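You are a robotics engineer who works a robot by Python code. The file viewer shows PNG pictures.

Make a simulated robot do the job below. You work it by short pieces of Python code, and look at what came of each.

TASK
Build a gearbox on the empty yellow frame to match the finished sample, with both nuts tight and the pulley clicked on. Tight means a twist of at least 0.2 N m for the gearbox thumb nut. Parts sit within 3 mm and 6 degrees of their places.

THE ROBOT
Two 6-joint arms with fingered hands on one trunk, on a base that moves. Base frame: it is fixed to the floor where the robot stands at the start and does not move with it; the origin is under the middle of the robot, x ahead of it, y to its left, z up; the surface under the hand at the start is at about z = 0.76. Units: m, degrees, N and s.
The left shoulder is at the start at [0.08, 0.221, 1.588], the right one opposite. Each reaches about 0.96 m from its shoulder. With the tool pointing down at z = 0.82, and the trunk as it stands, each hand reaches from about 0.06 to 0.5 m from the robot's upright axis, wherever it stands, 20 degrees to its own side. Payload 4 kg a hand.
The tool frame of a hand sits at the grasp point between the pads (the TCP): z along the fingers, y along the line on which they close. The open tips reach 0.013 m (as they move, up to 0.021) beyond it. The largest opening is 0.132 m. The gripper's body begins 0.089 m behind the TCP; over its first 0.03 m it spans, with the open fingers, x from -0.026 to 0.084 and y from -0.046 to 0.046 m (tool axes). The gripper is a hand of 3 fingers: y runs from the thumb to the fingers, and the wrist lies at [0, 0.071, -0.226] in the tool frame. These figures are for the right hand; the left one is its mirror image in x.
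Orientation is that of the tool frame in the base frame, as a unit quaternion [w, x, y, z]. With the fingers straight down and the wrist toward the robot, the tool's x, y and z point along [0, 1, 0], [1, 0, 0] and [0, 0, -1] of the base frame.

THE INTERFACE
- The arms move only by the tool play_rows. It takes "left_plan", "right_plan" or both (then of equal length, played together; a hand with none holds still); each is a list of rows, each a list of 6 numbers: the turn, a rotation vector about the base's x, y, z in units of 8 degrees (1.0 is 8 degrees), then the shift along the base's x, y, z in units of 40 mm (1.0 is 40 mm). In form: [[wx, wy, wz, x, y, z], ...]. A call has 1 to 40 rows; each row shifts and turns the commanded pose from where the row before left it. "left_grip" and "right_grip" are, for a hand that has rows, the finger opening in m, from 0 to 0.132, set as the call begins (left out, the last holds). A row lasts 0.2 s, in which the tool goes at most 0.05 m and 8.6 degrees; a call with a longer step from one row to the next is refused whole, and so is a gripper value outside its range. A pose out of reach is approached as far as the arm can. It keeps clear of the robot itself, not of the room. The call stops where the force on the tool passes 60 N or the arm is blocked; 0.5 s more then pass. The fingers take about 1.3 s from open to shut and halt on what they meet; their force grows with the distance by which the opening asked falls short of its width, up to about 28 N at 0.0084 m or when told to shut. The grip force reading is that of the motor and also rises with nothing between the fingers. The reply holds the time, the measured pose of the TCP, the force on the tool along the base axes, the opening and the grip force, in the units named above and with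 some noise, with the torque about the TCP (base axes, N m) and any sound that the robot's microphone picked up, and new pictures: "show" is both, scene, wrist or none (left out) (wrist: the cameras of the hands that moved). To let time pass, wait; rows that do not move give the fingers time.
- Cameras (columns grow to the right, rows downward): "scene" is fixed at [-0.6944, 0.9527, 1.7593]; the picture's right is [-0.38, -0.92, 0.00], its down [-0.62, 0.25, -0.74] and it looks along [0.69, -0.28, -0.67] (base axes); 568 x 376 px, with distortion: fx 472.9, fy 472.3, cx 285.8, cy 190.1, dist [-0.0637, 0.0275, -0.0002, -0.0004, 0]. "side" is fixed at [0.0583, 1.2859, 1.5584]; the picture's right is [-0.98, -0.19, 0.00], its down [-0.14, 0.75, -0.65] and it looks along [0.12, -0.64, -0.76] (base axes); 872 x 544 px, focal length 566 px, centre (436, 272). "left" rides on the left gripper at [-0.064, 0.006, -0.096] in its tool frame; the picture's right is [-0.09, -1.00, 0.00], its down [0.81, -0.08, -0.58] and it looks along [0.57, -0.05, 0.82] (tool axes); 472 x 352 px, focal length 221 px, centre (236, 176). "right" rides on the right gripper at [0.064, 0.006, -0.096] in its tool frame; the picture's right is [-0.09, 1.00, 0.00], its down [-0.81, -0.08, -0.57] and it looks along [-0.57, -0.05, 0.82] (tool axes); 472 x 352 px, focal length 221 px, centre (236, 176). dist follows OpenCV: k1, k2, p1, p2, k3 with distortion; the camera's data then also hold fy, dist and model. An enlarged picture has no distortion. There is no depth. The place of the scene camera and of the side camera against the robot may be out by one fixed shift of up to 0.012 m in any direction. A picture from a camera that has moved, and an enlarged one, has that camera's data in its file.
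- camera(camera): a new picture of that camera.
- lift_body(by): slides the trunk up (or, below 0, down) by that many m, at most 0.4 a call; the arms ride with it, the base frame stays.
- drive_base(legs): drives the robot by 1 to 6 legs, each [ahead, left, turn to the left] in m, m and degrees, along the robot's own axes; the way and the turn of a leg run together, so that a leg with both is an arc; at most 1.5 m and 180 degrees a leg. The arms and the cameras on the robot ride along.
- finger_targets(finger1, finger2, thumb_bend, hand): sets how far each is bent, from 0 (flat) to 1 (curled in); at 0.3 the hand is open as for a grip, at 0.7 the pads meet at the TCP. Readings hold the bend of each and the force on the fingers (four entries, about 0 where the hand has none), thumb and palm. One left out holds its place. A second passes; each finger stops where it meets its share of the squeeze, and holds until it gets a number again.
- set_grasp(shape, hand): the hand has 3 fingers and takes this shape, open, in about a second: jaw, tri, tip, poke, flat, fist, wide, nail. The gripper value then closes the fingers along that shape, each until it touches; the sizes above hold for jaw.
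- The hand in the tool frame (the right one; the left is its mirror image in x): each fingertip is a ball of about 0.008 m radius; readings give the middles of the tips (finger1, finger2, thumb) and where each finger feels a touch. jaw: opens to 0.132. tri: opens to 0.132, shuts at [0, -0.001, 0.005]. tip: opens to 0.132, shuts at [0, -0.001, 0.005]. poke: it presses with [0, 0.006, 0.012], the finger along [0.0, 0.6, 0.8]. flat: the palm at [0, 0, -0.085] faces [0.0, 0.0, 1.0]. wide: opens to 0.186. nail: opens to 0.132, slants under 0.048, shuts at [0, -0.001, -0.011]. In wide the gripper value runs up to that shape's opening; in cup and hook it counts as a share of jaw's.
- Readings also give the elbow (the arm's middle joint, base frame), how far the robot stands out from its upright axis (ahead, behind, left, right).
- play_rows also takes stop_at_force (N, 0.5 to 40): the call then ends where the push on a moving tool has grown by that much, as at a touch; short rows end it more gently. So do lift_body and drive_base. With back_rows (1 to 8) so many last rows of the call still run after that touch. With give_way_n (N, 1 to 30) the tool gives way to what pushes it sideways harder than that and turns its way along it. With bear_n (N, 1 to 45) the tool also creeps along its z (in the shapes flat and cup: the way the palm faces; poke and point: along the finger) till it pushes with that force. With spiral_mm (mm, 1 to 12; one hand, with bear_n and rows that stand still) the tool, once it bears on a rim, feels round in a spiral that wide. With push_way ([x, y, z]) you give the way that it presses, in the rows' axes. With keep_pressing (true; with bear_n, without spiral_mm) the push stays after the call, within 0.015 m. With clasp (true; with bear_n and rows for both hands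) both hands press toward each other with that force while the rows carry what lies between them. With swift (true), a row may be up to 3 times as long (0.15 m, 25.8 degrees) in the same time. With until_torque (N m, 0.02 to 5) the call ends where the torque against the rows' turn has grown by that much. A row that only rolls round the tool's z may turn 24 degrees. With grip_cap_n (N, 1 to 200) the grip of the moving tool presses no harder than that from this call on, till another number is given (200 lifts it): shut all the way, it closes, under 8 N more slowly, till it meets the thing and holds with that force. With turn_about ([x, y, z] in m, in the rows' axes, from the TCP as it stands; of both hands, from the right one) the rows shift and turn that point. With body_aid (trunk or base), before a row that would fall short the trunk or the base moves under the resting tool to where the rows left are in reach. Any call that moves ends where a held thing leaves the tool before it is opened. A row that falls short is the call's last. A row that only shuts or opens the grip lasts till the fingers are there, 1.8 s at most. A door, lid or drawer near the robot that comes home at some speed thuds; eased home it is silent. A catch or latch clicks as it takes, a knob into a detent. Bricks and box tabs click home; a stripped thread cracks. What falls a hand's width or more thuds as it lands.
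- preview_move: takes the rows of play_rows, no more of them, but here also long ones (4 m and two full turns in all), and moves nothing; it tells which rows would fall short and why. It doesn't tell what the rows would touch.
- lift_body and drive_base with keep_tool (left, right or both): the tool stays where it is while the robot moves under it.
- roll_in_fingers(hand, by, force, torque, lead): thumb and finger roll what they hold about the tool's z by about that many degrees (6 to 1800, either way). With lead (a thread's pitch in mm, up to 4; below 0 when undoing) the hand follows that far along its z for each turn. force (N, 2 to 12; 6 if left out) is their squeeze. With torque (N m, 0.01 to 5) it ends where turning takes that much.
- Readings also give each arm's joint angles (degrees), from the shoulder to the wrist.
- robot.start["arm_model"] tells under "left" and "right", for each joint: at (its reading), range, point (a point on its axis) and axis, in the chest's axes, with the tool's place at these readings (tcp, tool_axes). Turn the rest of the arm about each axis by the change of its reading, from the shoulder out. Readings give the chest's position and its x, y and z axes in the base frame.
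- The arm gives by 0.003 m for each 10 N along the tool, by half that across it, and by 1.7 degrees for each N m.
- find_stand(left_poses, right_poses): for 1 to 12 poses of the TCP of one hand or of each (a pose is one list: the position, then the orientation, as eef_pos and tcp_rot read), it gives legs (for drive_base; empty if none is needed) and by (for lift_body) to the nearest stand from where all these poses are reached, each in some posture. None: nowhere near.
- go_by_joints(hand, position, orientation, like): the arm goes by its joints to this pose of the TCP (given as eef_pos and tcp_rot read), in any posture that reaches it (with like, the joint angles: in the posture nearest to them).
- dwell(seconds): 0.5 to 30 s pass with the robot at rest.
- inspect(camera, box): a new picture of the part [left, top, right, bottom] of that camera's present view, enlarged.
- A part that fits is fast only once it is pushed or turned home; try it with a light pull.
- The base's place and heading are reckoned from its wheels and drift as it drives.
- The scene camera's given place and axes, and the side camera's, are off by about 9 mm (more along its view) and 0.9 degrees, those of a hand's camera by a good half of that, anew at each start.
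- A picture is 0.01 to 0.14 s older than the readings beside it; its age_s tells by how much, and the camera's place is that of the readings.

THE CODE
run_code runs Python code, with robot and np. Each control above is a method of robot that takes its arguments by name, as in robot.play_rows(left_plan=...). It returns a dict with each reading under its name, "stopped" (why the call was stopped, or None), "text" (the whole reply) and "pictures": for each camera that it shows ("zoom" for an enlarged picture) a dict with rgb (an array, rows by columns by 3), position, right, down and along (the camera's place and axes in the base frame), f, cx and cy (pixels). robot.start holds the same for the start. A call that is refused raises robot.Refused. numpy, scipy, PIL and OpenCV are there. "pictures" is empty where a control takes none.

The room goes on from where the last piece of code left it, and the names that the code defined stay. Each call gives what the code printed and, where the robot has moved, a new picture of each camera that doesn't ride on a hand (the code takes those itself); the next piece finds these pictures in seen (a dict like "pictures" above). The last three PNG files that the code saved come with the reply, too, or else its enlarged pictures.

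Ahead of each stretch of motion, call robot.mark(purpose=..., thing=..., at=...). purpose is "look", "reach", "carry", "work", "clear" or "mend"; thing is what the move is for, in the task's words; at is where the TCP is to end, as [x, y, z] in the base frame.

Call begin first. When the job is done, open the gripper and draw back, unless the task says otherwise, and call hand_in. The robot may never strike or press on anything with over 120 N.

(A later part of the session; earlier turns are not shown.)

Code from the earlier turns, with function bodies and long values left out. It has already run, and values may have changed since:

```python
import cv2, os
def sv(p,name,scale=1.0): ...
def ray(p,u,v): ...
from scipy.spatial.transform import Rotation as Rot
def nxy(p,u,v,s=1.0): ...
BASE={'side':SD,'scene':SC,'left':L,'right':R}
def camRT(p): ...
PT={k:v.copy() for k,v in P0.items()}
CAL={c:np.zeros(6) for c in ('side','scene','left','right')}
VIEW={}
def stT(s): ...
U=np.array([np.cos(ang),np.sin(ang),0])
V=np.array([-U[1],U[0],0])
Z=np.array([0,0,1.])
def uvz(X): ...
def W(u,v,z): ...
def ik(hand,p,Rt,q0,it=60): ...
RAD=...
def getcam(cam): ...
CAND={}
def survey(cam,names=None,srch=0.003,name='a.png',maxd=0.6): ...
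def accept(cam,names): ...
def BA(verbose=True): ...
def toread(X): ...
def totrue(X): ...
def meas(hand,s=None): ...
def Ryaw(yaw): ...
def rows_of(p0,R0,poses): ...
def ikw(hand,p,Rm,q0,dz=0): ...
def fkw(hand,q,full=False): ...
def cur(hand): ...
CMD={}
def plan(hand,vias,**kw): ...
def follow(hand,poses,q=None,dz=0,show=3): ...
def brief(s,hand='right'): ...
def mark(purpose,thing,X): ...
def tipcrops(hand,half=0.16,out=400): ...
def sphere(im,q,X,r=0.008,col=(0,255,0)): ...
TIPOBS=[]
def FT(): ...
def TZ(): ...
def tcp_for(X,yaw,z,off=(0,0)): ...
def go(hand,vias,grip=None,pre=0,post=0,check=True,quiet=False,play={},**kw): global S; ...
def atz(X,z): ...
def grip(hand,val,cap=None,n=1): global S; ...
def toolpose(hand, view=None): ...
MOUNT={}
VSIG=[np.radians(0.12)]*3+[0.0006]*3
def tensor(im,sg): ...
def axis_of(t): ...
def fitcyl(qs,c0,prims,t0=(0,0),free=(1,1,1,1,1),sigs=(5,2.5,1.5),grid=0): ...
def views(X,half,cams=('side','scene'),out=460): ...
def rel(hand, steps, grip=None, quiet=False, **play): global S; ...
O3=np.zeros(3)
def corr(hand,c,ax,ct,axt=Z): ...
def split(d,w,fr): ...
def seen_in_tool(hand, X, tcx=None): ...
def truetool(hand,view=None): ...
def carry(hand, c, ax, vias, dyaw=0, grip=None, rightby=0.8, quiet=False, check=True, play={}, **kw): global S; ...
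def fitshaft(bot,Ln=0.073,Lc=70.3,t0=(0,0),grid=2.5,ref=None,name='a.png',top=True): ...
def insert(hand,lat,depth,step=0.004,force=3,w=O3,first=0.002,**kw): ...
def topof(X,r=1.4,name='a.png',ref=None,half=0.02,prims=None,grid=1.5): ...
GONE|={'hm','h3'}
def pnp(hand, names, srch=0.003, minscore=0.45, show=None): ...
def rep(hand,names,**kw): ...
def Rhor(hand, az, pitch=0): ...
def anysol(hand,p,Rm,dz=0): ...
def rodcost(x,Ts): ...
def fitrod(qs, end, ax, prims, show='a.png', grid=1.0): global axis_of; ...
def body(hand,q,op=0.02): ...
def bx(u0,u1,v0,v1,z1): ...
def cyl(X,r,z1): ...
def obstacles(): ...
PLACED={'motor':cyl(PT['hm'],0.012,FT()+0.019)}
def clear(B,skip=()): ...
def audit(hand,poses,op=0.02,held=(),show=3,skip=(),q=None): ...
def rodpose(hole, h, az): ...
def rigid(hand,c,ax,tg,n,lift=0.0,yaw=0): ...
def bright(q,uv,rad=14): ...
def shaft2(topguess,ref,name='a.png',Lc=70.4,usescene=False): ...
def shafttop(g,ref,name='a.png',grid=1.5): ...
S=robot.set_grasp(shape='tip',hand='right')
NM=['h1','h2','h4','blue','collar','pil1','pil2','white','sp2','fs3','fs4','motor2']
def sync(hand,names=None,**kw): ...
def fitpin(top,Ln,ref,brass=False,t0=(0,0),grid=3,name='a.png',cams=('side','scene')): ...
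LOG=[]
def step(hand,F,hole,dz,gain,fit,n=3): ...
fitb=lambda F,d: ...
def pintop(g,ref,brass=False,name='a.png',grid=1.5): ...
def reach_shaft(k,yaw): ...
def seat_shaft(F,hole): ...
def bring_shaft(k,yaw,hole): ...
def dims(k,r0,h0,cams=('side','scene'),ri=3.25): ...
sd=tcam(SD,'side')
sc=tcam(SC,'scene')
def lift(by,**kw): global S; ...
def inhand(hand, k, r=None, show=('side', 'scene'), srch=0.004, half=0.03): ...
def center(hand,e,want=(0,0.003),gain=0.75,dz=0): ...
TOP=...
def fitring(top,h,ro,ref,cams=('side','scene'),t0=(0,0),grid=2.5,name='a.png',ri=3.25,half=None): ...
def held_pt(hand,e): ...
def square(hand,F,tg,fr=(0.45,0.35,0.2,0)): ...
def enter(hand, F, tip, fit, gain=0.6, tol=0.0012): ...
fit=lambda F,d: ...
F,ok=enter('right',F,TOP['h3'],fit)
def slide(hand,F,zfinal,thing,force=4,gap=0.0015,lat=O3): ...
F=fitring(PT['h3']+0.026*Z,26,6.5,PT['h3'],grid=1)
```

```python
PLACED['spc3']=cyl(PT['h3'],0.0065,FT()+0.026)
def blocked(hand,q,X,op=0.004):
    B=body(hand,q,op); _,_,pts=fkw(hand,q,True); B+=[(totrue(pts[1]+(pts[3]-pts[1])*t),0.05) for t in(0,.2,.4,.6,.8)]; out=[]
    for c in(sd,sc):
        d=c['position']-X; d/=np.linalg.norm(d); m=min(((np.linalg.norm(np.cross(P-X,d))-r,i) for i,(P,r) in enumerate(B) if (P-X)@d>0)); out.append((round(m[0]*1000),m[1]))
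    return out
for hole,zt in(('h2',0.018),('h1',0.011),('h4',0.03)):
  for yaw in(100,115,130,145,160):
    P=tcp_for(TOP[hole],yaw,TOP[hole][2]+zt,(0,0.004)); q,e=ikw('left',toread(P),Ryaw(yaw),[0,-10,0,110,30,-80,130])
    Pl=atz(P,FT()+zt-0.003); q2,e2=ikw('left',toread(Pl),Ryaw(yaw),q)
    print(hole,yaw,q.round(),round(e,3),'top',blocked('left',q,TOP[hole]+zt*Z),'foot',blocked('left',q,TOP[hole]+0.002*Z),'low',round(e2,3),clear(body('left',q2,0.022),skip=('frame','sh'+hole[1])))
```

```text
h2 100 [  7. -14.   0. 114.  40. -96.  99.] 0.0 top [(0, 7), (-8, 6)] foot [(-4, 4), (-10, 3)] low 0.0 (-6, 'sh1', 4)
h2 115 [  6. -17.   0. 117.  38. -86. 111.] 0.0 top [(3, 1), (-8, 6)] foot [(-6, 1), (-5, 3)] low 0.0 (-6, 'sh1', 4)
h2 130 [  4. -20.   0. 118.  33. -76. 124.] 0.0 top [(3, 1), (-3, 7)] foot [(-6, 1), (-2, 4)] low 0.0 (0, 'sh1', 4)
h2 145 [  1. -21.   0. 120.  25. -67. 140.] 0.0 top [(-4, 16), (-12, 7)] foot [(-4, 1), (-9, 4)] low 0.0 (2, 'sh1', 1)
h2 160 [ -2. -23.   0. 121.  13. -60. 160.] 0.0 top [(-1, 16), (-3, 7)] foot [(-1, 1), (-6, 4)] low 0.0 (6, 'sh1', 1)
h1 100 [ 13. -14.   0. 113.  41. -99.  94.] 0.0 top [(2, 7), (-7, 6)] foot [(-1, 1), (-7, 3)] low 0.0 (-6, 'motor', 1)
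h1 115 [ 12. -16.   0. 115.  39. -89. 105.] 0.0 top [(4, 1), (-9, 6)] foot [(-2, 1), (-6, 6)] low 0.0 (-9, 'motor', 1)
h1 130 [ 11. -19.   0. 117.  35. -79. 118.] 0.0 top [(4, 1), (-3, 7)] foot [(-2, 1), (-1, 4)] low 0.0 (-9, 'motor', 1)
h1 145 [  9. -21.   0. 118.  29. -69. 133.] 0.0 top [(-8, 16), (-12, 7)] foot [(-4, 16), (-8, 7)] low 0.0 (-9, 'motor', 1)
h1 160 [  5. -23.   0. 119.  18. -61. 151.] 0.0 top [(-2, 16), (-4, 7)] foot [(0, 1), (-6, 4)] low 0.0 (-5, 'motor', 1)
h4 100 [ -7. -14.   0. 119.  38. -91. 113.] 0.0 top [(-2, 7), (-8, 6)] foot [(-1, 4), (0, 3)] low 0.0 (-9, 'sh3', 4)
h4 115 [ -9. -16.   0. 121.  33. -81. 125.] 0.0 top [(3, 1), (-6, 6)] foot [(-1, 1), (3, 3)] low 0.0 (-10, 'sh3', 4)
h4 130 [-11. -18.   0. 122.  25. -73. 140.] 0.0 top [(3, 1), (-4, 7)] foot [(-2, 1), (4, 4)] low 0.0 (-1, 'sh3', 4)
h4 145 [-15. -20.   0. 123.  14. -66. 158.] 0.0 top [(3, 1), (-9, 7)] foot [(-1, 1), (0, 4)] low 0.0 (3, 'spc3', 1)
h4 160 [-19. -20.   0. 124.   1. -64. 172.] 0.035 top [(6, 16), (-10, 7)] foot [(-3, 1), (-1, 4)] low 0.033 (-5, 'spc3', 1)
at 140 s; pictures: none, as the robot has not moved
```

```python
CMD['left']=meas('left'); print(cur('left'),cur('right'))
def both(vr,vl,n,radr=0.05,radl=0.05,gr=None,gl=None,run=True,**kw):
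    global S
    PR=plan('right',vr,rad=radr,n=n,**kw); PL=plan('left',vl,rad=radl,n=n,**kw); rr=rows_of(*CMD['right'],PR); rl=rows_of(*CMD['left'],PL)
    qr=np.array(S['right_joint angles']);ql=np.array(S['left_joint angles']); mn=9
    for i,(a,b) in enumerate(zip(PR,PL)):
        qr,e1=ikw('right',*a,qr);ql,e2=ikw('left',*b,ql); Br=body('right',qr,gr or S['right_opening']);Bl=body('left',ql,gl or S['left_opening'])
        for B,h,q in((Br,'right',qr),(Bl,'left',ql)):
            _,_,pts=fkw(h,q,True); B+=[(totrue(pts[1]+(pts[3]-pts[1])*t),0.055) for t in(.25,.5,.75)]
        do=min(np.linalg.norm(x-y)-r-s for x,r in Br for y,s in Bl)
        if not run and (i%2==0 or i==n-1): print(i,qr.round().astype(int),round(e1,3),clear(Br),ql.round().astype(int),round(e2,3),clear(Bl),'arms',round(do*1000))
    mx=[(np.linalg.norm(np.array(r)[:,:3],axis=1).max()*8,np.linalg.norm(np.array(r)[:,3:],axis=1).max()*40) for r in(rr,rl)]
    t=robot.preview_move(right_plan=rr,left_plan=rl)['text']
    if not run or not t.startswith('every'): print(np.round(mx,1),t); return
    a=dict(right_plan=rr,left_plan=rl)
    if gr is not None: a['right_grip']=gr
    if gl is not None: a['left_grip']=gl
    S=robot.play_rows(**a); CMD['right']=PR[-1];CMD['left']=PL[-1]; brief(S);brief(S,'left')
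c=cur('right'); Y2=185
P2=tcp_for(PT['sp2'],Y2,TZ()+0.06,(0,0.004))
VR=[(atz(c[:3],0.90),180),(W(-0.25,0.62,0.94),160),(W(-0.11,0.59,0.975),140)]
VL=[(W(-0.80,0.37,0.92),195),(P2+0.03*Z,Y2),(P2,Y2)]
both(VR,VL,16,radr=[0.03,0.08],radl=[0.06,0.02],gl=0.026,run=False)
```

```text
[ -0.3537   0.8946   0.9432 199.635 ] [  0.1851   0.7096   0.8109 180.0839]
0 [ -56    9    0   84  -30  -72 -119] 0.0 (8, 'spc3', 0) [  98    4    0  109   40 -101  113] 0.0 (224, 'table', 0) arms 152
2 [ -57    9    0   93  -30  -80 -123] 0.0 (23, 'sh4', 0) [  95   -2    0  115   39 -100  114] 0.0 (191, 'table', 0) arms 129
4 [ -53    6    0  102  -30  -86 -125] 0.0 (39, 'sh4', 1) [ 92  -8   0 120  39 -98 114] 0.0 (162, 'table', 0) arms 137
6 [ -48    1    0  109  -31  -89 -126] 0.0 (59, 'stB', 1) [ 88 -15   0 123  38 -95 114] 0.0 (139, 'table', 0) arms 150
8 [ -43   -3    0  116  -32  -92 -127] 0.0 (84, 'stB', 1) [ 85 -21   0 125  38 -91 112] 0.0 (121, 'table', 2) arms 151
10 [ -37   -7    0  122  -33  -94 -127] 0.0 (127, 'stB', 1) [ 81 -28   0 126  38 -86 109] 0.0 (97, 'sp2', 0) arms 148
12 [ -30  -11    0  128  -35  -96 -128] 0.0 (139, 'rig', 2) [ 75 -34   0 126  38 -79 108] 0.0 (69, 'sp2', 0) arms 147
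14 [ -24  -14    0  133  -35  -97 -128] 0.0 (138, 'rig', 2) [ 72 -35   0 122  38 -73 106] 0.0 (38, 'sp2', 1) arms 153
15 [ -23  -14    0  134  -35  -97 -128] 0.0 (140, 'rig', 2) [ 72 -35   0 121  38 -72 105] 0.0 (32, 'sp2', 1) arms 155
[[ 3.9 28.5]
 [ 1.3 23.3]] every row is in reach
left fingertips at the last pose, as now bent (base frame): [[-0.154, 0.716, 0.816], [-0.137, 0.699, 0.816], [-0.04, 0.813, 0.818]]
right fingertips at the last pose, as now bent (base frame): [[0.364, 0.451, 0.97], [0.365, 0.475, 0.97], [0.406, 0.463, 0.971]]
at 140 s; pictures: scene, side
```

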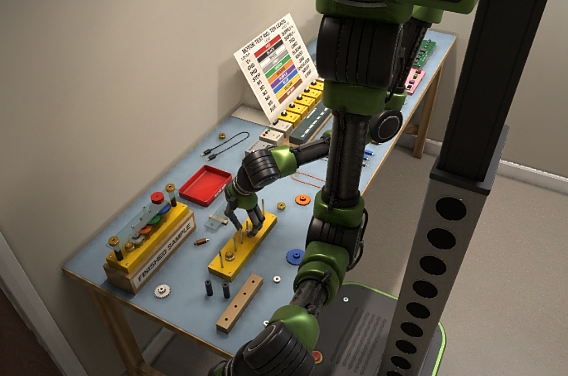

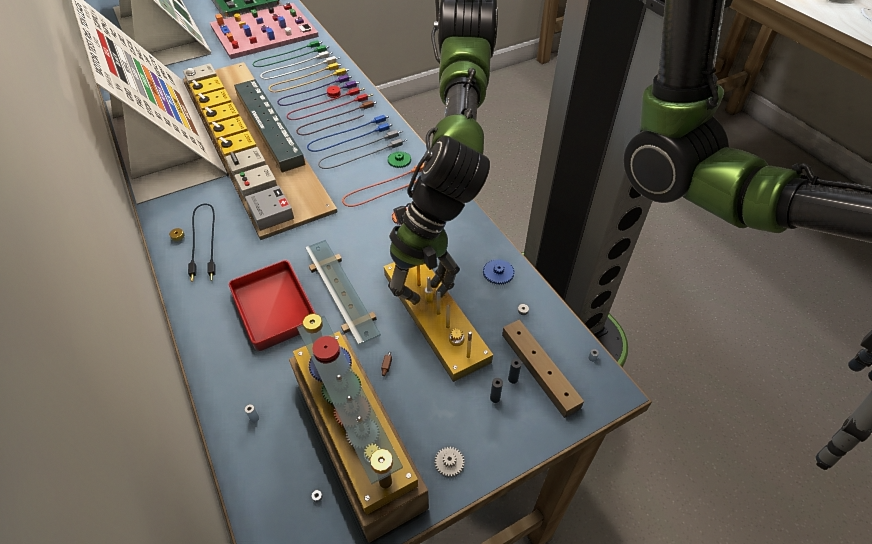

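```python
mark('reach','18.5 mm spacer',P2)
S=robot.set_grasp(shape='tri',hand='left')
both(VR,VL,13,radr=[0.03,0.08],radl=[0.06,0.02],gl=0.026)
GONE|={'h1','h2','h3','h4','sp5','s1','s2','s3'}
survey('left',srch=0.006,name='a.png'); sv(BASE['left'],'b.png',2.5)
survey('right',srch=0.003,name='c.png')
```

```text
t=144.7 stop=None uvz=[-0.11    0.593   0.9737] yaw=140.2 tilt=[0.46 0.04] F=[-0.2 -0.1 -0.2] T=[0.01, 0.02, -0.02] open=0.0241 gf=0.1 ff=[0.0, 0.0, 0.0, 0.1, 0.0, 0.0] tips=[[11.8, 19.9, 4.8], [-12.2, 20.1, 5.0], [0.0, -21.4, 4.1]] q=[-23.7, -14.6, 0.0, 133.7, -35.9, -96.9, -128.1] trunk=[-0.691, 0.149]
   extra {"left joints allow a turn about the tool's z of": [60.0, -10.0], "right joints allow a turn about the tool's z of": [30.0, -40.0]}
t=144.7 stop=None uvz=[-0.6427  0.4107  0.8197] yaw=185.5 tilt=[-0.52  0.24] F=[ 0.4 -0.   0.6] T=[0.01, 0.03, 0.0] open=0.0263 gf=0.0 ff=[0.1, 0.1, 0.0, 0.0, 0.0, 0.0] tips=[[-12.1, 21.9, 4.7], [11.4, 20.6, 4.5], [0.5, -22.2, 3.4]] q=[73.9, -36.2, 0.0, 121.0, 39.2, -72.0, 103.0] trunk=[-0.691, 0.149]
   extra {"left joints allow a turn about the tool's z of": [60.0, -10.0], "right joints allow a turn about the tool's z of": [30.0, -40.0]}
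blue [ 5.34 -1.05] 0.55; sp2 [ 3.8 -1.2] 0.72; collar [ 4.59 -1.01] 0.77; pil1 [ 3.9  -0.54] 0.75; fs2 [ 4.35 -1.03] 0.29; fs4 [ 3.5 -1.5] 0.28; motor2 [ 5.39 -1.54] 0.33; 
orange [ 0.52 -0.03] 0.66; blue [ 0.81 -0.61] 0.61; collar [ 0.43 -0.93] 0.71; nutB [-0.82  0.01] 0.69;
at 145 s; pictures: scene, side, a.png, b.png, c.png
```

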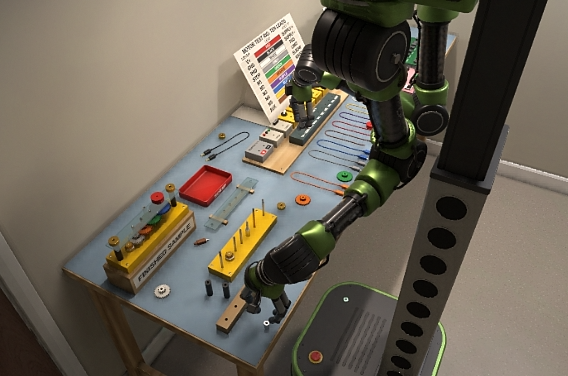

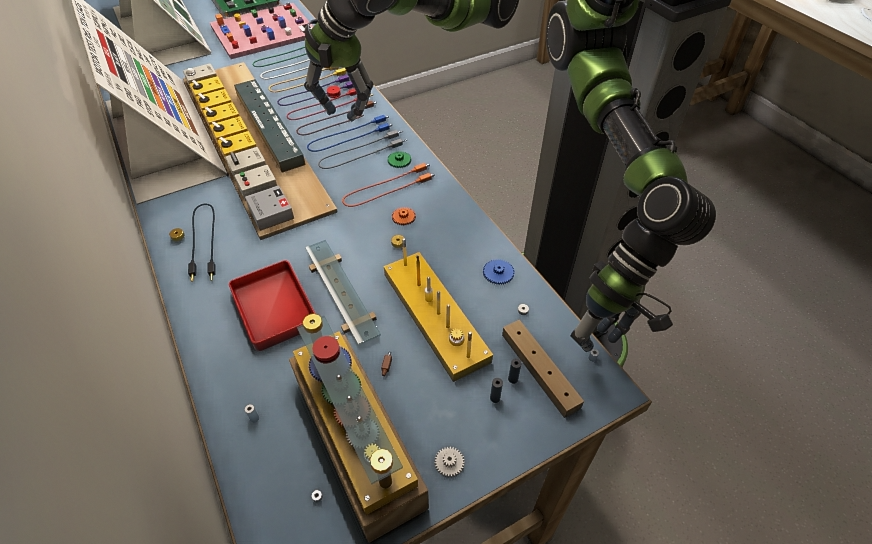

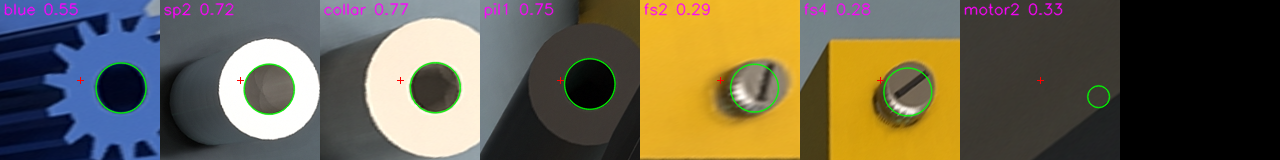

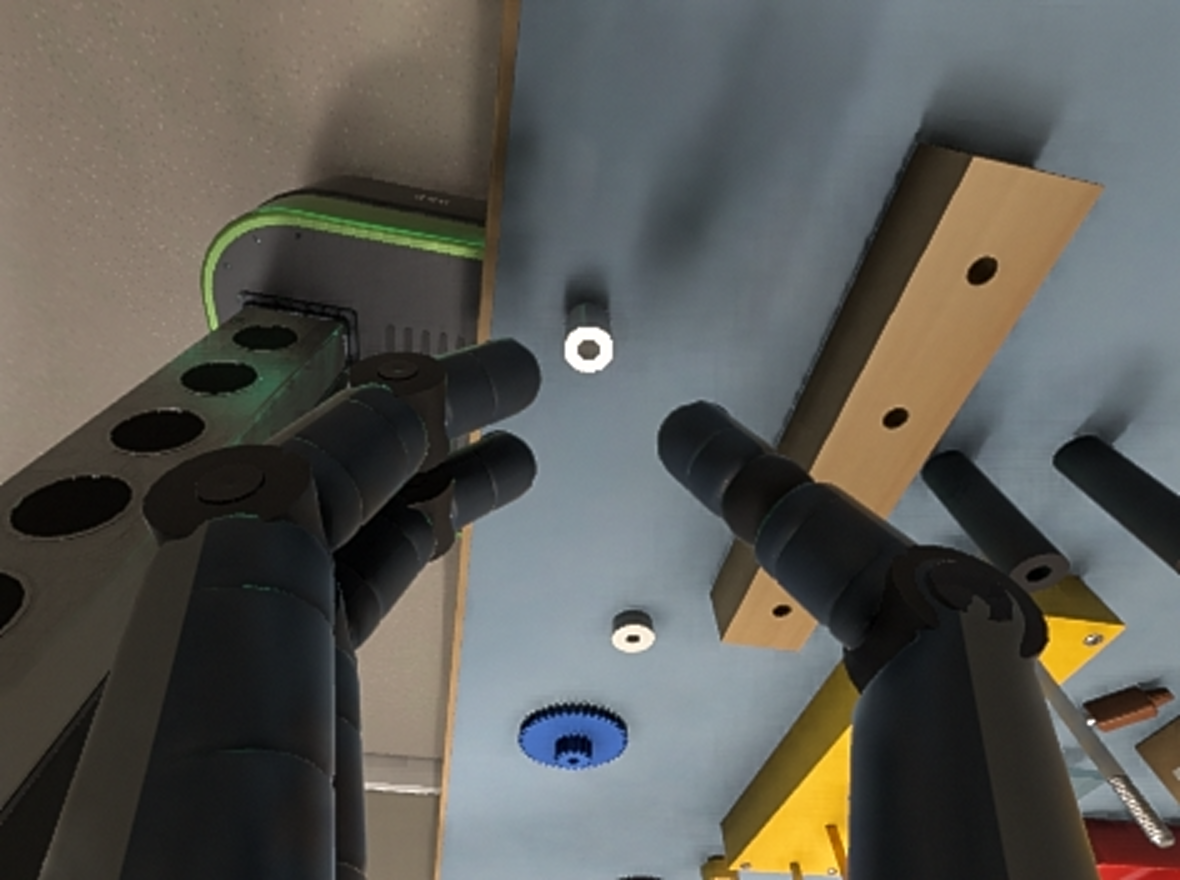

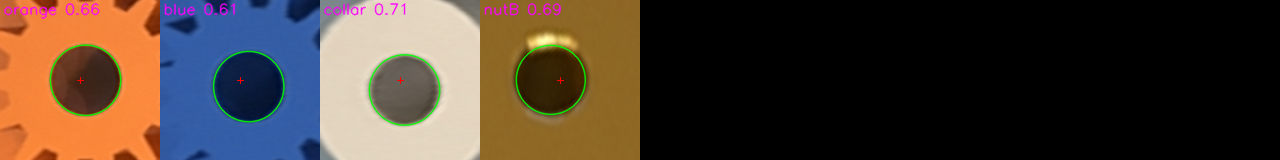

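```python
import inspect
for k in PT: print(k,(uvz(PT[k])*1000).round(1),RAD.get(k))
print(GONE, list(PLACED), NM, CAL, len(TIPOBS))
```

```text
h4 [-392.1  591.6  787. ] 3.2
h3 [-428.4  591.5  786.9] 3.2
h2 [-462.1  591.4  787. ] 3.2
h1 [-493.3  591.3  786.9] 3.2
hm [-522.2  591.3  786.9] 12.4
fs1 [-333.3  619.8  788.1] -3.0
fs2 [-333.   563.8  788.2] -3.0
fs3 [-565.   563.1  788.2] -3.0
fs4 [-565.2  619.1  788.2] -3.0
stB [-340.1  591.7  852.9] -2.1
stA [-558.1  591.1  852.9] -2.1
nutA [-268.5  572.5  777.4] 3.1
blue [-419.2  443.2  777.1] 3.25
fc1 [-324.2  627.6  786.9] None
fc2 [-324.2  555.8  786.9] None
fc3 [-573.9  555.   786.9] None
fc4 [-574.   626.6  786.9] None
Spul [-532.8  796.2  934. ] 2.3
collar [-512.   452.8  770. ] 3.25
s1 [-559.   496.2  838.9] -1.3
sb [-600.9  496.   855.1] None
s2 [-642.7  496.   838.7] -1.3
s3 [-684.7  495.8  838.7] -1.3
pil1 [-614.9  541.9  810.8] 3.3
pil2 [-629.1  584.4  810.8] 3.3
sp2 [-644.7  408.2  779.5] 3.25
rc3 [-706.6  479.7  785.6] None
rc4 [-706.8  511.4  785.5] None
white [-683.3  695.7  777.1] 3.25
orange [-206.6  529.7  777.2] 3.25
green [-42.9 458.5 777.1] 3.25
nutB [-47.5 935.5 777.5] 3.1
pulley [271.3 485.2 775. ] 2.3
sp5 [182.5 520.7 787. ] 3.25
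sp4 [-484.2  918.2  794.7] 3.25
SnA [-699.   795.6  926.6] 3.1
SnB [-481.   796.3  926.7] 3.1
motor [447.  540.4 801.3] -1.0
sp3 [-639.   877.5  771.7] 3.25
motor2 [-521.8  591.4  805.6] -1.0
{'h3', 's2', 'motor', 'sb', 's1', 'hm', 'sp5', 'h4', 'h1', 's3', 'h2'} ['motor', 'sh3', 'sh4', 'sh1', 'sh2', 'spc3'] ['h1', 'h2', 'h4', 'blue', 'collar', 'pil1', 'pil2', 'white', 'sp2', 'fs3', 'fs4', 'motor2'] {'side': array([ 0.    , -0.0055, -0.0001,  0.0022,  0.0014,  0.0092]), 'scene': array([-0.0024, -0.0034,  0.0037,  0.0039, -0.0096, -0.0011]), 'left': array([ 0.0059,  0.0043,  0.0006, -0.0033, -0.0005, -0.0016]), 'right': array([ 0.0057,  0.0041,  0.0014,  0.0005, -0.0055,  0.0002])} 3
at 145 s; pictures: none, as the robot has not moved
```

```python
accept('left',['blue','sp2','collar','pil1'])
LV=CAND['left']['sp2']['view']
getcam('left')
tc_=tipcrops('left')
ims=[]
for q,X in tc_:
    im=q['rgb'].copy(); sphere(im,q,X); ims.append(im)
sv(np.hstack(ims),'a.png')
sv(cv2.resize(BASE['left']['rgb'],None,fx=2,fy=2,interpolation=cv2.INTER_CUBIC),'b.png')
print(S['left_fingertips'], TIPOBS)
```

```text
[[-0.0121, 0.0219, 0.0047], [0.0114, 0.0206, 0.0045], [0.0005, -0.0222, 0.0034]] [('right', array([ 0.0298, -0.0181,  0.1118]), array([ 0.2533, -0.0974]), 0.006), ('right', array([0.0314, 0.0024, 0.1247]), array([0.2433, 0.0678]), 0.006), ('right', array([-0.0312, -0.0031,  0.121 ]), array([-0.2568,  0.0243]), 0.006)]
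at 145 s; pictures: a.png, b.png
```

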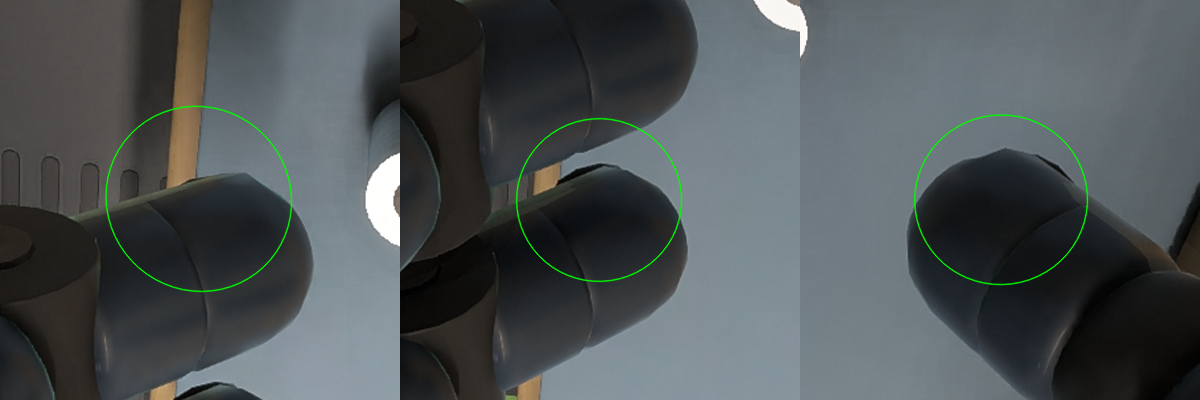

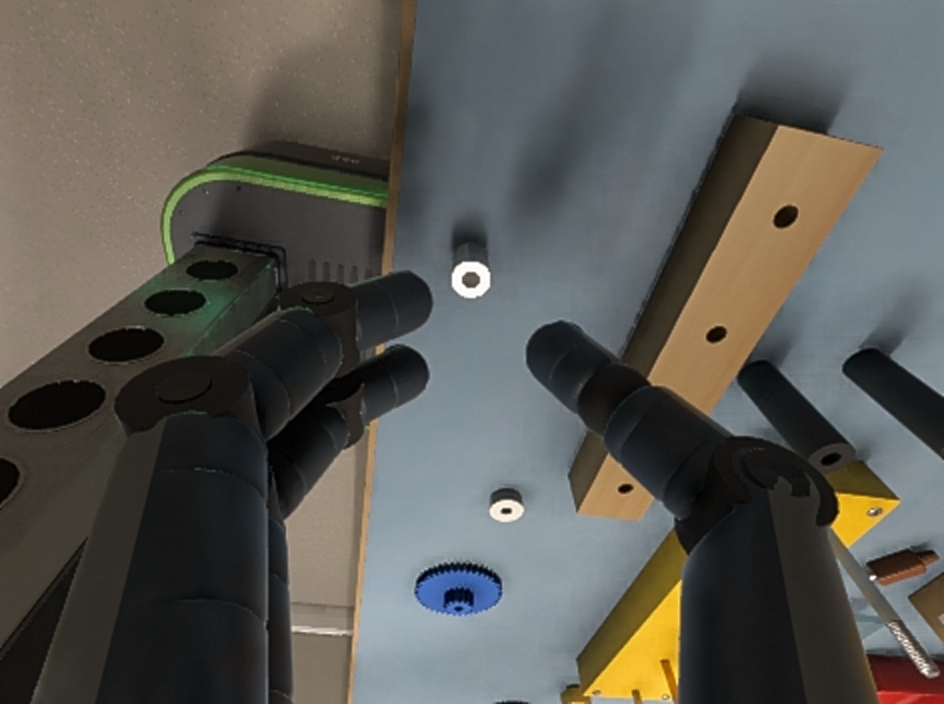

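```python
PT0={k:v.copy() for k,v in PT.items()}
Rm,t=camRT(BASE['left'])
px=[(222,262),(206,247),(193,235)]
ims=[]
for (q,X),(u_,v_) in zip(tc_,px):
    TIPOBS.append(('left',Rm.T@(X-t),nxy(q,u_,v_),0.006))
    im=q['rgb'].copy(); D=np.linalg.norm(X-q['position']); o,d=ray(q,u_,v_); sphere(im,q,o+d/np.linalg.norm(d)*D); ims.append(im)
sv(np.hstack(ims),'a.png')
BA()
print({k:(uvz(PT[k]-PT0[k])*1000).round(2).tolist() for k in ['h1','h2','h3','h4','sp2','blue','sp4','white','stA']})
print(VIEW[LV], VSIG)
print(TOP)
```

```text
rms 0.38 []
left [0.38 0.32 0.01] [-1.5 -3.3 -2.5] +- [0.4 0.4 0.7]
right [0.29 0.24 0.07] [ 0.5 -5.6  0.5] +- [0.3 0.4 0.6]
stand 1 [ 1.2 -4.8] 0.18
h1 [-0.4922  0.5883  0.7866] in readings [0.1409 0.7586 0.7866]
{'h1': [1.12, -3.03, -0.36], 'h2': [1.11, -2.97, -0.36], 'h3': [1.1, -2.9, -0.36], 'h4': [1.1, -2.83, -0.37], 'sp2': [1.55, -3.25, -0.31], 'blue': [1.4, -2.82, -0.36], 'sp4': [0.47, -3.14, -0.39], 'white': [0.98, -3.45, -0.35], 'stA': [1.15, -3.15, -0.39]}
[ 0.0006  0.0001 -0.0007 -0.0001 -0.0001 -0.0001] [np.float64(0.0020943951023931952), np.float64(0.0020943951023931952), np.float64(0.0020943951023931952), 0.0006, 0.0006, 0.0006]
{'h1': array([0.1412, 0.7568, 0.8448]), 'h2': array([0.1614, 0.7329, 0.845 ]), 'h3': array([0.1828, 0.707 , 0.8447]), 'h4': array([0.2061, 0.6795, 0.8611])}
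at 145 s; pictures: a.png
```

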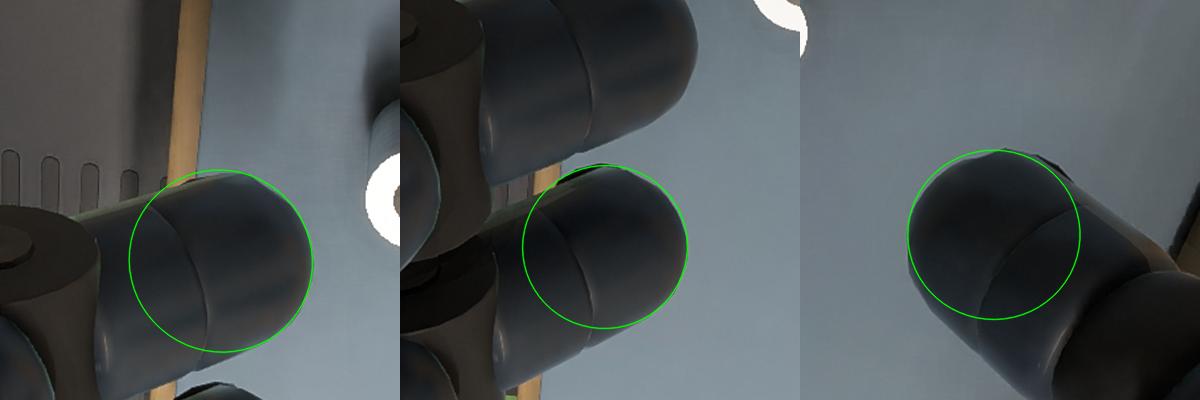

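```python
ch=[k for k in PT if np.linalg.norm(PT[k]-PT0[k])>1e-9]; un=[k for k in PT if k not in ch]
A0=np.array([PT0[k] for k in ch]);A1=np.array([PT[k] for k in ch])
Rr,_=Rot.align_vectors(A1-A1.mean(0),A0-A0.mean(0)); mv=lambda X:A1.mean(0)+Rr.apply(X-A0.mean(0))
print(un,np.degrees(Rr.as_rotvec()).round(3),np.abs(mv(A0)-A1).max())
for k in un: PT[k]=mv(PT[k])
for k in TOP: TOP[k]=TOP[k]+PT[k]-PT0[k]
print(PLACED)
sh=uvz(PT['h2']-PT0['h2'])
for k,o in PLACED.items():
    if o[0]=='cyl': PLACED[k]=('cyl',o[1]+sh[:2],o[2],o[3]+sh[2])
for k in TOP: print(k,(uvz(TOP[k]-PT[k])*1000).round(2))
e=inhand('left','sp2')
print(uvz(cur('left')[:3]),cur('left')[3],uvz(PT['sp2']),TZ())
t2=pintop(TOP['h2'],PT['h2'])
```

```text
['sp3', 'motor2'] [-0.001  0.006  0.115] 0.0002730082904319475
{'motor': ('cyl', array([-0.5222,  0.5913]), 0.012, np.float64(0.8059366888335364)), 'sh3': ('cyl', array([-0.4284,  0.5915]), 0.003, np.float64(0.8454366888335364)), 'sh4': ('cyl', array([-0.3921,  0.5916]), 0.003, np.float64(0.8614366888335364)), 'sh1': ('cyl', array([-0.4933,  0.5913]), 0.003, np.float64(0.8449366888335365)), 'sh2': ('cyl', array([-0.4621,  0.5914]), 0.003, np.float64(0.8449366888335365)), 'spc3': ('cyl', array([-0.4284,  0.5915]), 0.0065, np.float64(0.8129366888335364))}
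h1 [ 0.15 -0.19 57.9 ]
h2 [ 0.16  0.   58.  ]
h3 [-0.  -0.1 57.8]
h4 [-0.2  0.2 74.1]
sp2 in tool [-3.69  1.31 40.32] score 0.68 off [0.11 0.16]
[-0.6436  0.4089  0.8209] 185.10393603982197 [-0.6431  0.405   0.7792] 0.760581457754657
top [ 0.15  0.01 57.38] 0.63
at 145 s; pictures: b.png, a.png
```

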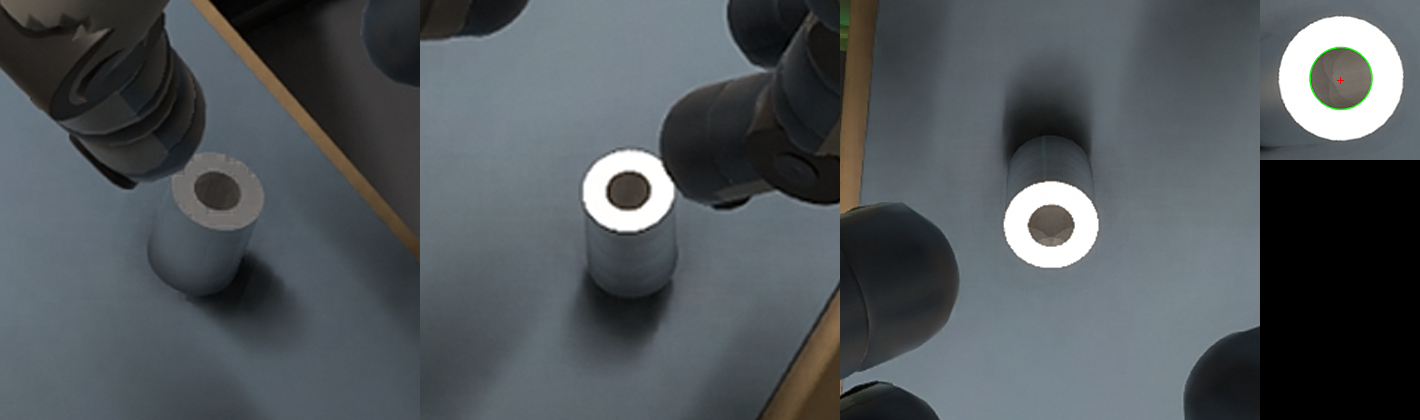

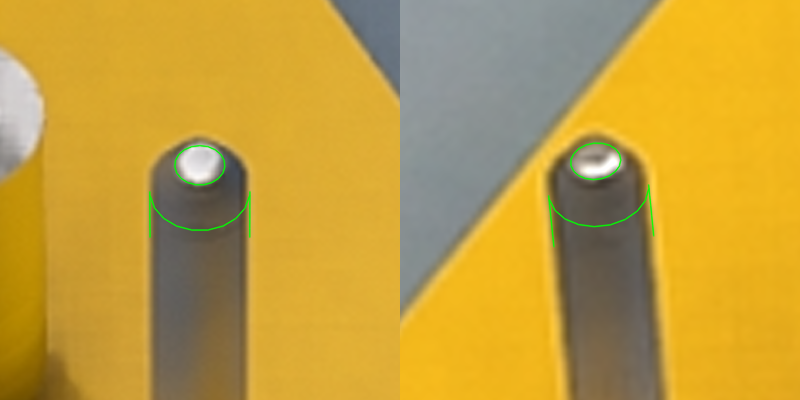

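```python
brief(S,'left')
print(MOUNT)
p,Rt=toolpose('left'); print(uvz(p),Rt.T@U,Rt.T@V)
pm,Rmm=meas('left'); Rm,t=camRT(BASE['left']); print(Rmm.T@Rm,Rmm.T@(t-pm))
print(uvz(totrue(pm)), Rmm.T@(toread(PT['sp2'])-pm))
```

```text
t=144.7 stop=None uvz=[-0.6413  0.4073  0.8197] yaw=185.6 tilt=[-0.52  0.24] F=[ 0.4 -0.   0.6] T=[0.01, 0.03, 0.0] open=0.0263 gf=0.0 ff=[0.1, 0.1, 0.0, 0.0, 0.0, 0.0] tips=[[-12.1, 21.9, 4.7], [11.4, 20.6, 4.5], [0.5, -22.2, 3.4]] q=[73.9, -36.2, 0.0, 121.0, 39.2, -72.0, 103.0] trunk=[-0.691, 0.149]
   extra {"left joints allow a turn about the tool's z of": [60.0, -10.0], "right joints allow a turn about the tool's z of": [30.0, -40.0]}
{'left': (array([[-0.0922,  0.8152,  0.5718],
       [-0.9957, -0.0752, -0.0533],
       [-0.0004, -0.5743,  0.8187]]), array([-0.064 ,  0.006 , -0.0957])), 'right': (array([[-0.0926, -0.8146, -0.5726],
       [ 0.9957, -0.0758, -0.0531],
       [-0.0002, -0.5751,  0.8181]]), array([ 0.064 ,  0.006 , -0.0957]))}
[-0.6392  0.4067  0.8195] [ 0.9953  0.0966 -0.0056] [ 0.0966 -0.9953  0.0034]
[[-0.0919  0.8133  0.5746]
 [-0.9958 -0.0756 -0.0522]
 [ 0.001  -0.5769  0.8168]] [-0.0623  0.0068 -0.0953]
[-0.6413  0.4073  0.8197] [-0.0017  0.0024  0.0405]
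at 145 s; pictures: none, as the robot has not moved
```

```python
for i in range(6):
    r=robot.camera(camera='left'); BASE['left']=r['pictures']['left']; p,Rt=toolpose('left'); print((uvz(p)*1000).round(1), [k for k in r if k not in('pictures','text')] if i==0 else '', (uvz(totrue(np.array(r['left_eef_pos'])))*1000).round(1) if 'left_eef_pos' in r else '')
print(uvz(totrue(CMD['left'][0])))
print(np.array(LOG[-8:]).round(1).tolist())
```

```text
[-639.2  406.7  819.5] ['stopped', 'taken'] 
[-639.2  406.7  819.5]  
[-639.2  406.7  819.5]  
[-639.2  406.7  819.5]  
[-639.2  406.7  819.5]  
[-639.2  406.7  819.5]  
[-0.6436  0.4089  0.8209]
[[[-0.0, 0.0, -3.5], [-0.6, 1.0, 0.1]], [[0.4, -0.0, -3.3], [0.6, 1.1, 1.8]], [[1.7, 1.2, -0.4], [0.4, 0.2, -0.2]], [[0.2, -0.3, -2.0], [0.6, -0.3, 0.4]], [[-0.4, 0.0, -2.4], [-0.6, 1.0, -0.4]], [[0.0, 0.0, -3.5], [-0.3, -0.6, 0.3]], [[-0.8, 0.5, -2.2], [-0.5, 0.1, 0.3]], [[0.1, 0.2, -4.0], [-0.6, 1.1, -0.1]]]
at 145 s; pictures: none, as the robot has not moved
```

```python
am=robot.start['arm_model']['left']
print([ (j['range']) for j in (am['joints'] if isinstance(am,dict) and 'joints' in am else am)] if True else '')
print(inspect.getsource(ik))
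p,Rm=fkw('left',np.array(S['left_joint angles'])); print(uvz(totrue(p)))
for y in (185,180,175,170,160):
    P=plan('left',[(tcp_for(PT['sp2'],y,TZ()+0.016,(0,0.004)),y)],vmax=0.015)
    print(y,robot.preview_move(left_plan=rows_of(*CMD['left'],P))['text'][:200]); follow('left',P,show=9)
```

```text
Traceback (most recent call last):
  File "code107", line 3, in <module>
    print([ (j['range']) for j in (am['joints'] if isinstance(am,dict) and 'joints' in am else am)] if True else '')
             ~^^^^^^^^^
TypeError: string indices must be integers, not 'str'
at 145 s; pictures: none, as the robot has not moved
```

```python
print(am['range'])
p,Rm=fkw('left',np.array(S['left_joint angles'])); print(uvz(totrue(p)))
for y in (185,180,175,170,160):
    P=plan('left',[(tcp_for(PT['sp2'],y,TZ()+0.016,(0,0.004)),y)],vmax=0.015)
    print(y,robot.preview_move(left_plan=rows_of(*CMD['left'],P))['text'][:200]); follow('left',P,show=9)
```

```text
[[-107.0, 107.0], [-66.0, 124.0], [0.0, 0.0], [2.0, 147.0], [-164.0, 164.0], [-115.0, 115.0], [-172.0, 172.0]]
[-0.639   0.4042  0.8211]
185 every row is in reach
left fingertips at the last pose, as now bent (base frame): [[-0.117, 0.754, 0.771], [-0.1, 0.737, 0.771], [-0.078, 0.776, 0.773]]
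0 [-0.644  0.409  0.815] 185 [ 72 -35   0 119  39 -72 104] 0.0
4 [-0.643  0.409  0.777] 185 [ 72 -33   0 112  40 -67 100] 0.0
180 every row is in reach
left fingertips at the last pose, as now bent (base frame): [[-0.117, 0.756, 0.771], [-0.101, 0.737, 0.771], [-0.076, 0.774, 0.773]]
0 [-0.644  0.409  0.815] 184 [ 72 -35   0 119  39 -72 104] 0.0
4 [-0.643  0.409  0.777] 180 [ 73 -32   0 112  40 -71  96] 0.0
175 every row is in reach
left fingertips at the last pose, as now bent (base frame): [[-0.117, 0.758, 0.771], [-0.103, 0.738, 0.771], [-0.074, 0.772, 0.773]]
0 [-0.644  0.409  0.815] 184 [ 73 -34   0 119  39 -73 103] 0.0
4 [-0.643  0.409  0.777] 175 [ 74 -32   0 111  41 -75  92] 0.0
170 every row is in reach
left fingertips at the last pose, as now bent (base frame): [[-0.117, 0.759, 0.771], [-0.105, 0.739, 0.771], [-0.073, 0.77, 0.773]]
0 [-0.643  0.409  0.815] 183 [ 73 -34   0 119  39 -73 102] 0.0
4 [-0.642  0.409  0.777] 170 [ 74 -31   0 111  41 -79  88] 0.0
160 every row is in reach
left fingertips at the last pose, as now bent (base frame): [[-0.116, 0.763, 0.771], [-0.108, 0.741, 0.771], [-0.071, 0.766, 0.773]]
0 [-0.643  0.409  0.815] 181 [ 73 -34   0 119  39 -75 101] 0.0
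4 [-0.642  0.409  0.777] 160 [ 74 -29   0 110  40 -86  81] 0.0
at 145 s; pictures: scene, side
```

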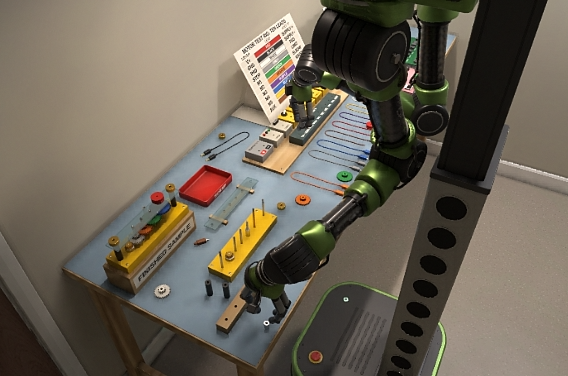

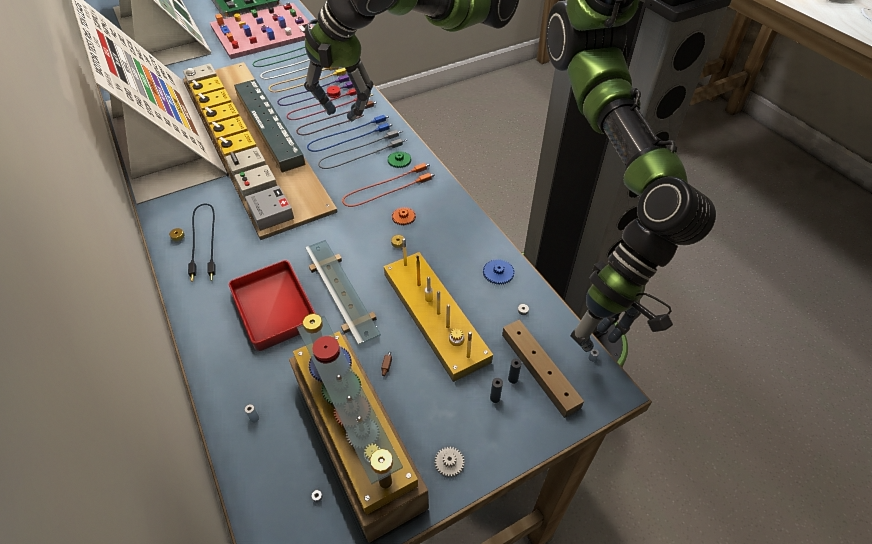

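```python
tg=tcp_for(PT['sp2'],185,TZ()+0.0165,(0,0.004))-0.002*U+0.001*V
mark('reach','spacer',tg)
go('left',[(tg,185)],vmax=0.015,post=1)
e=inhand('left','sp2')
print(uvz(toolpose('left')[0]),uvz(tg))
```

```text
6 rows; off target mm [ 2.  -0.6  1.1]
t=146.4 stop=None uvz=[-0.6435  0.4094  0.7782] yaw=185.6 tilt=[-0.52  0.24] F=[0.3 0.4 0.1] T=[-0.03, 0.02, 0.01] open=0.0263 gf=0.1 ff=[0.1, 0.0, 0.0, 0.0, 0.1, 0.1] tips=[[-12.1, 21.9, 4.7], [11.4, 20.6, 4.5], [0.5, -22.2, 3.4]] q=[73.1, -34.1, 0.0, 112.8, 40.6, -66.9, 99.5] trunk=[-0.691, 0.149]
   extra {"left joints allow a turn about the tool's z of": [80.0, -20.0]}
sp2 in tool [-2.04  3.96 -1.8 ] score 0.7 off [-0.62 -0.15]
[-0.6421  0.409   0.7774] [-0.6455  0.41    0.7771]
at 146 s; pictures: scene, side, b.png
```

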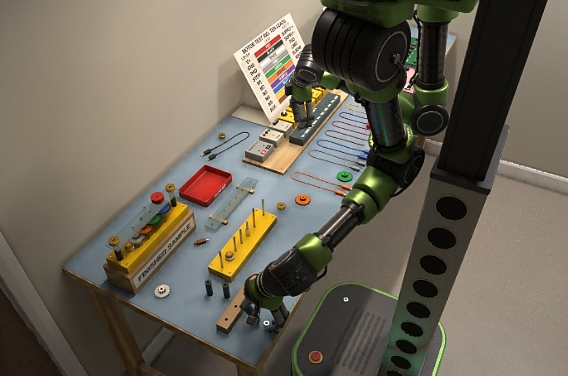

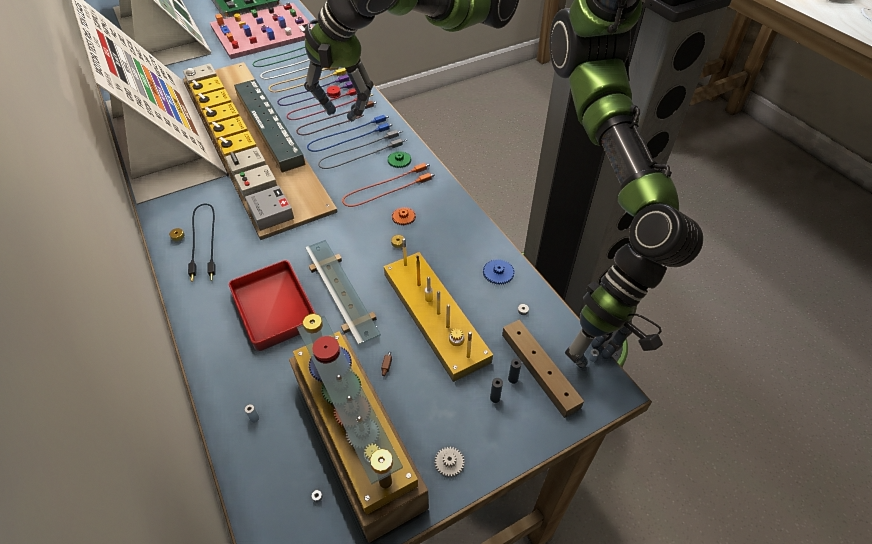

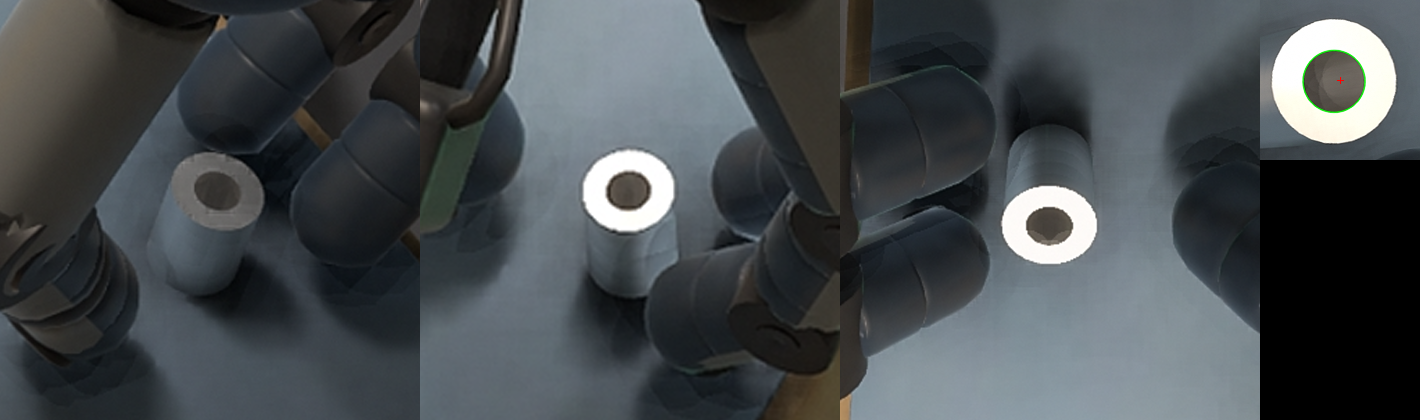

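```python
NM=[k for k in NM if k not in('motor2','fs3','fs4')]
p,Rt=sync('left',['sp2','blue','collar','pil1','pil2'])
mark('reach','spacer',p-0.0018*U)
center('left',e,want=(0,0.004),gain=0.9,dz=-0.0008)
e=inhand('left','sp2')
if abs(e[0])<0.0011:
    grip('left',0.0,cap=5)
    e=inhand('left','sp2')
```

```text
true [-641.32  409.12  777.13] tilt [-0.31  0.29] yaw 185.52 | read [-643.5  409.4  778.2] | cmd [-645.5  410.   777.1] ['sp2', 'blue', 'collar', 'pil1'] 0.1
sp2 in tool [ 0.29  3.68 -1.85] score 0.71 off [-0.69  1.3 ]
t=148.6 stop=None uvz=[-0.6454  0.4084  0.7767] yaw=185.6 tilt=[-0.52  0.24] F=[-0.2 -0.2  0.3] T=[-0.02, 0.05, -0.01] open=0.0024 gf=5.0 ff=[1.9, 4.1, 0.0, 0.0, 4.4, 0.0] tips=[[-12.3, 6.9, 3.5], [12.2, 8.2, 5.9], [0.2, -10.6, 2.7]] q=[73.5, -33.8, 0.0, 112.6, 40.6, -67.2, 99.2] trunk=[-0.691, 0.149]
   extra {'left_mean force': [0.07, -0.24, 0.04], 'left_touch': [[-0.0056, 0.0043, 0.005], [0.0074, 0.0056, 0.0045], [0.001, -0.0023, 0.0041]], 'right_mean force': [0.04, 0.13, 0.09], "left joints allow a turn about the tool's z of": [80.0, -20.0]}
sp2 in tool [-0.38  2.56 -1.83] score 0.61 off [-1.45  2.32]
at 149 s; pictures: scene, side, b.png
```

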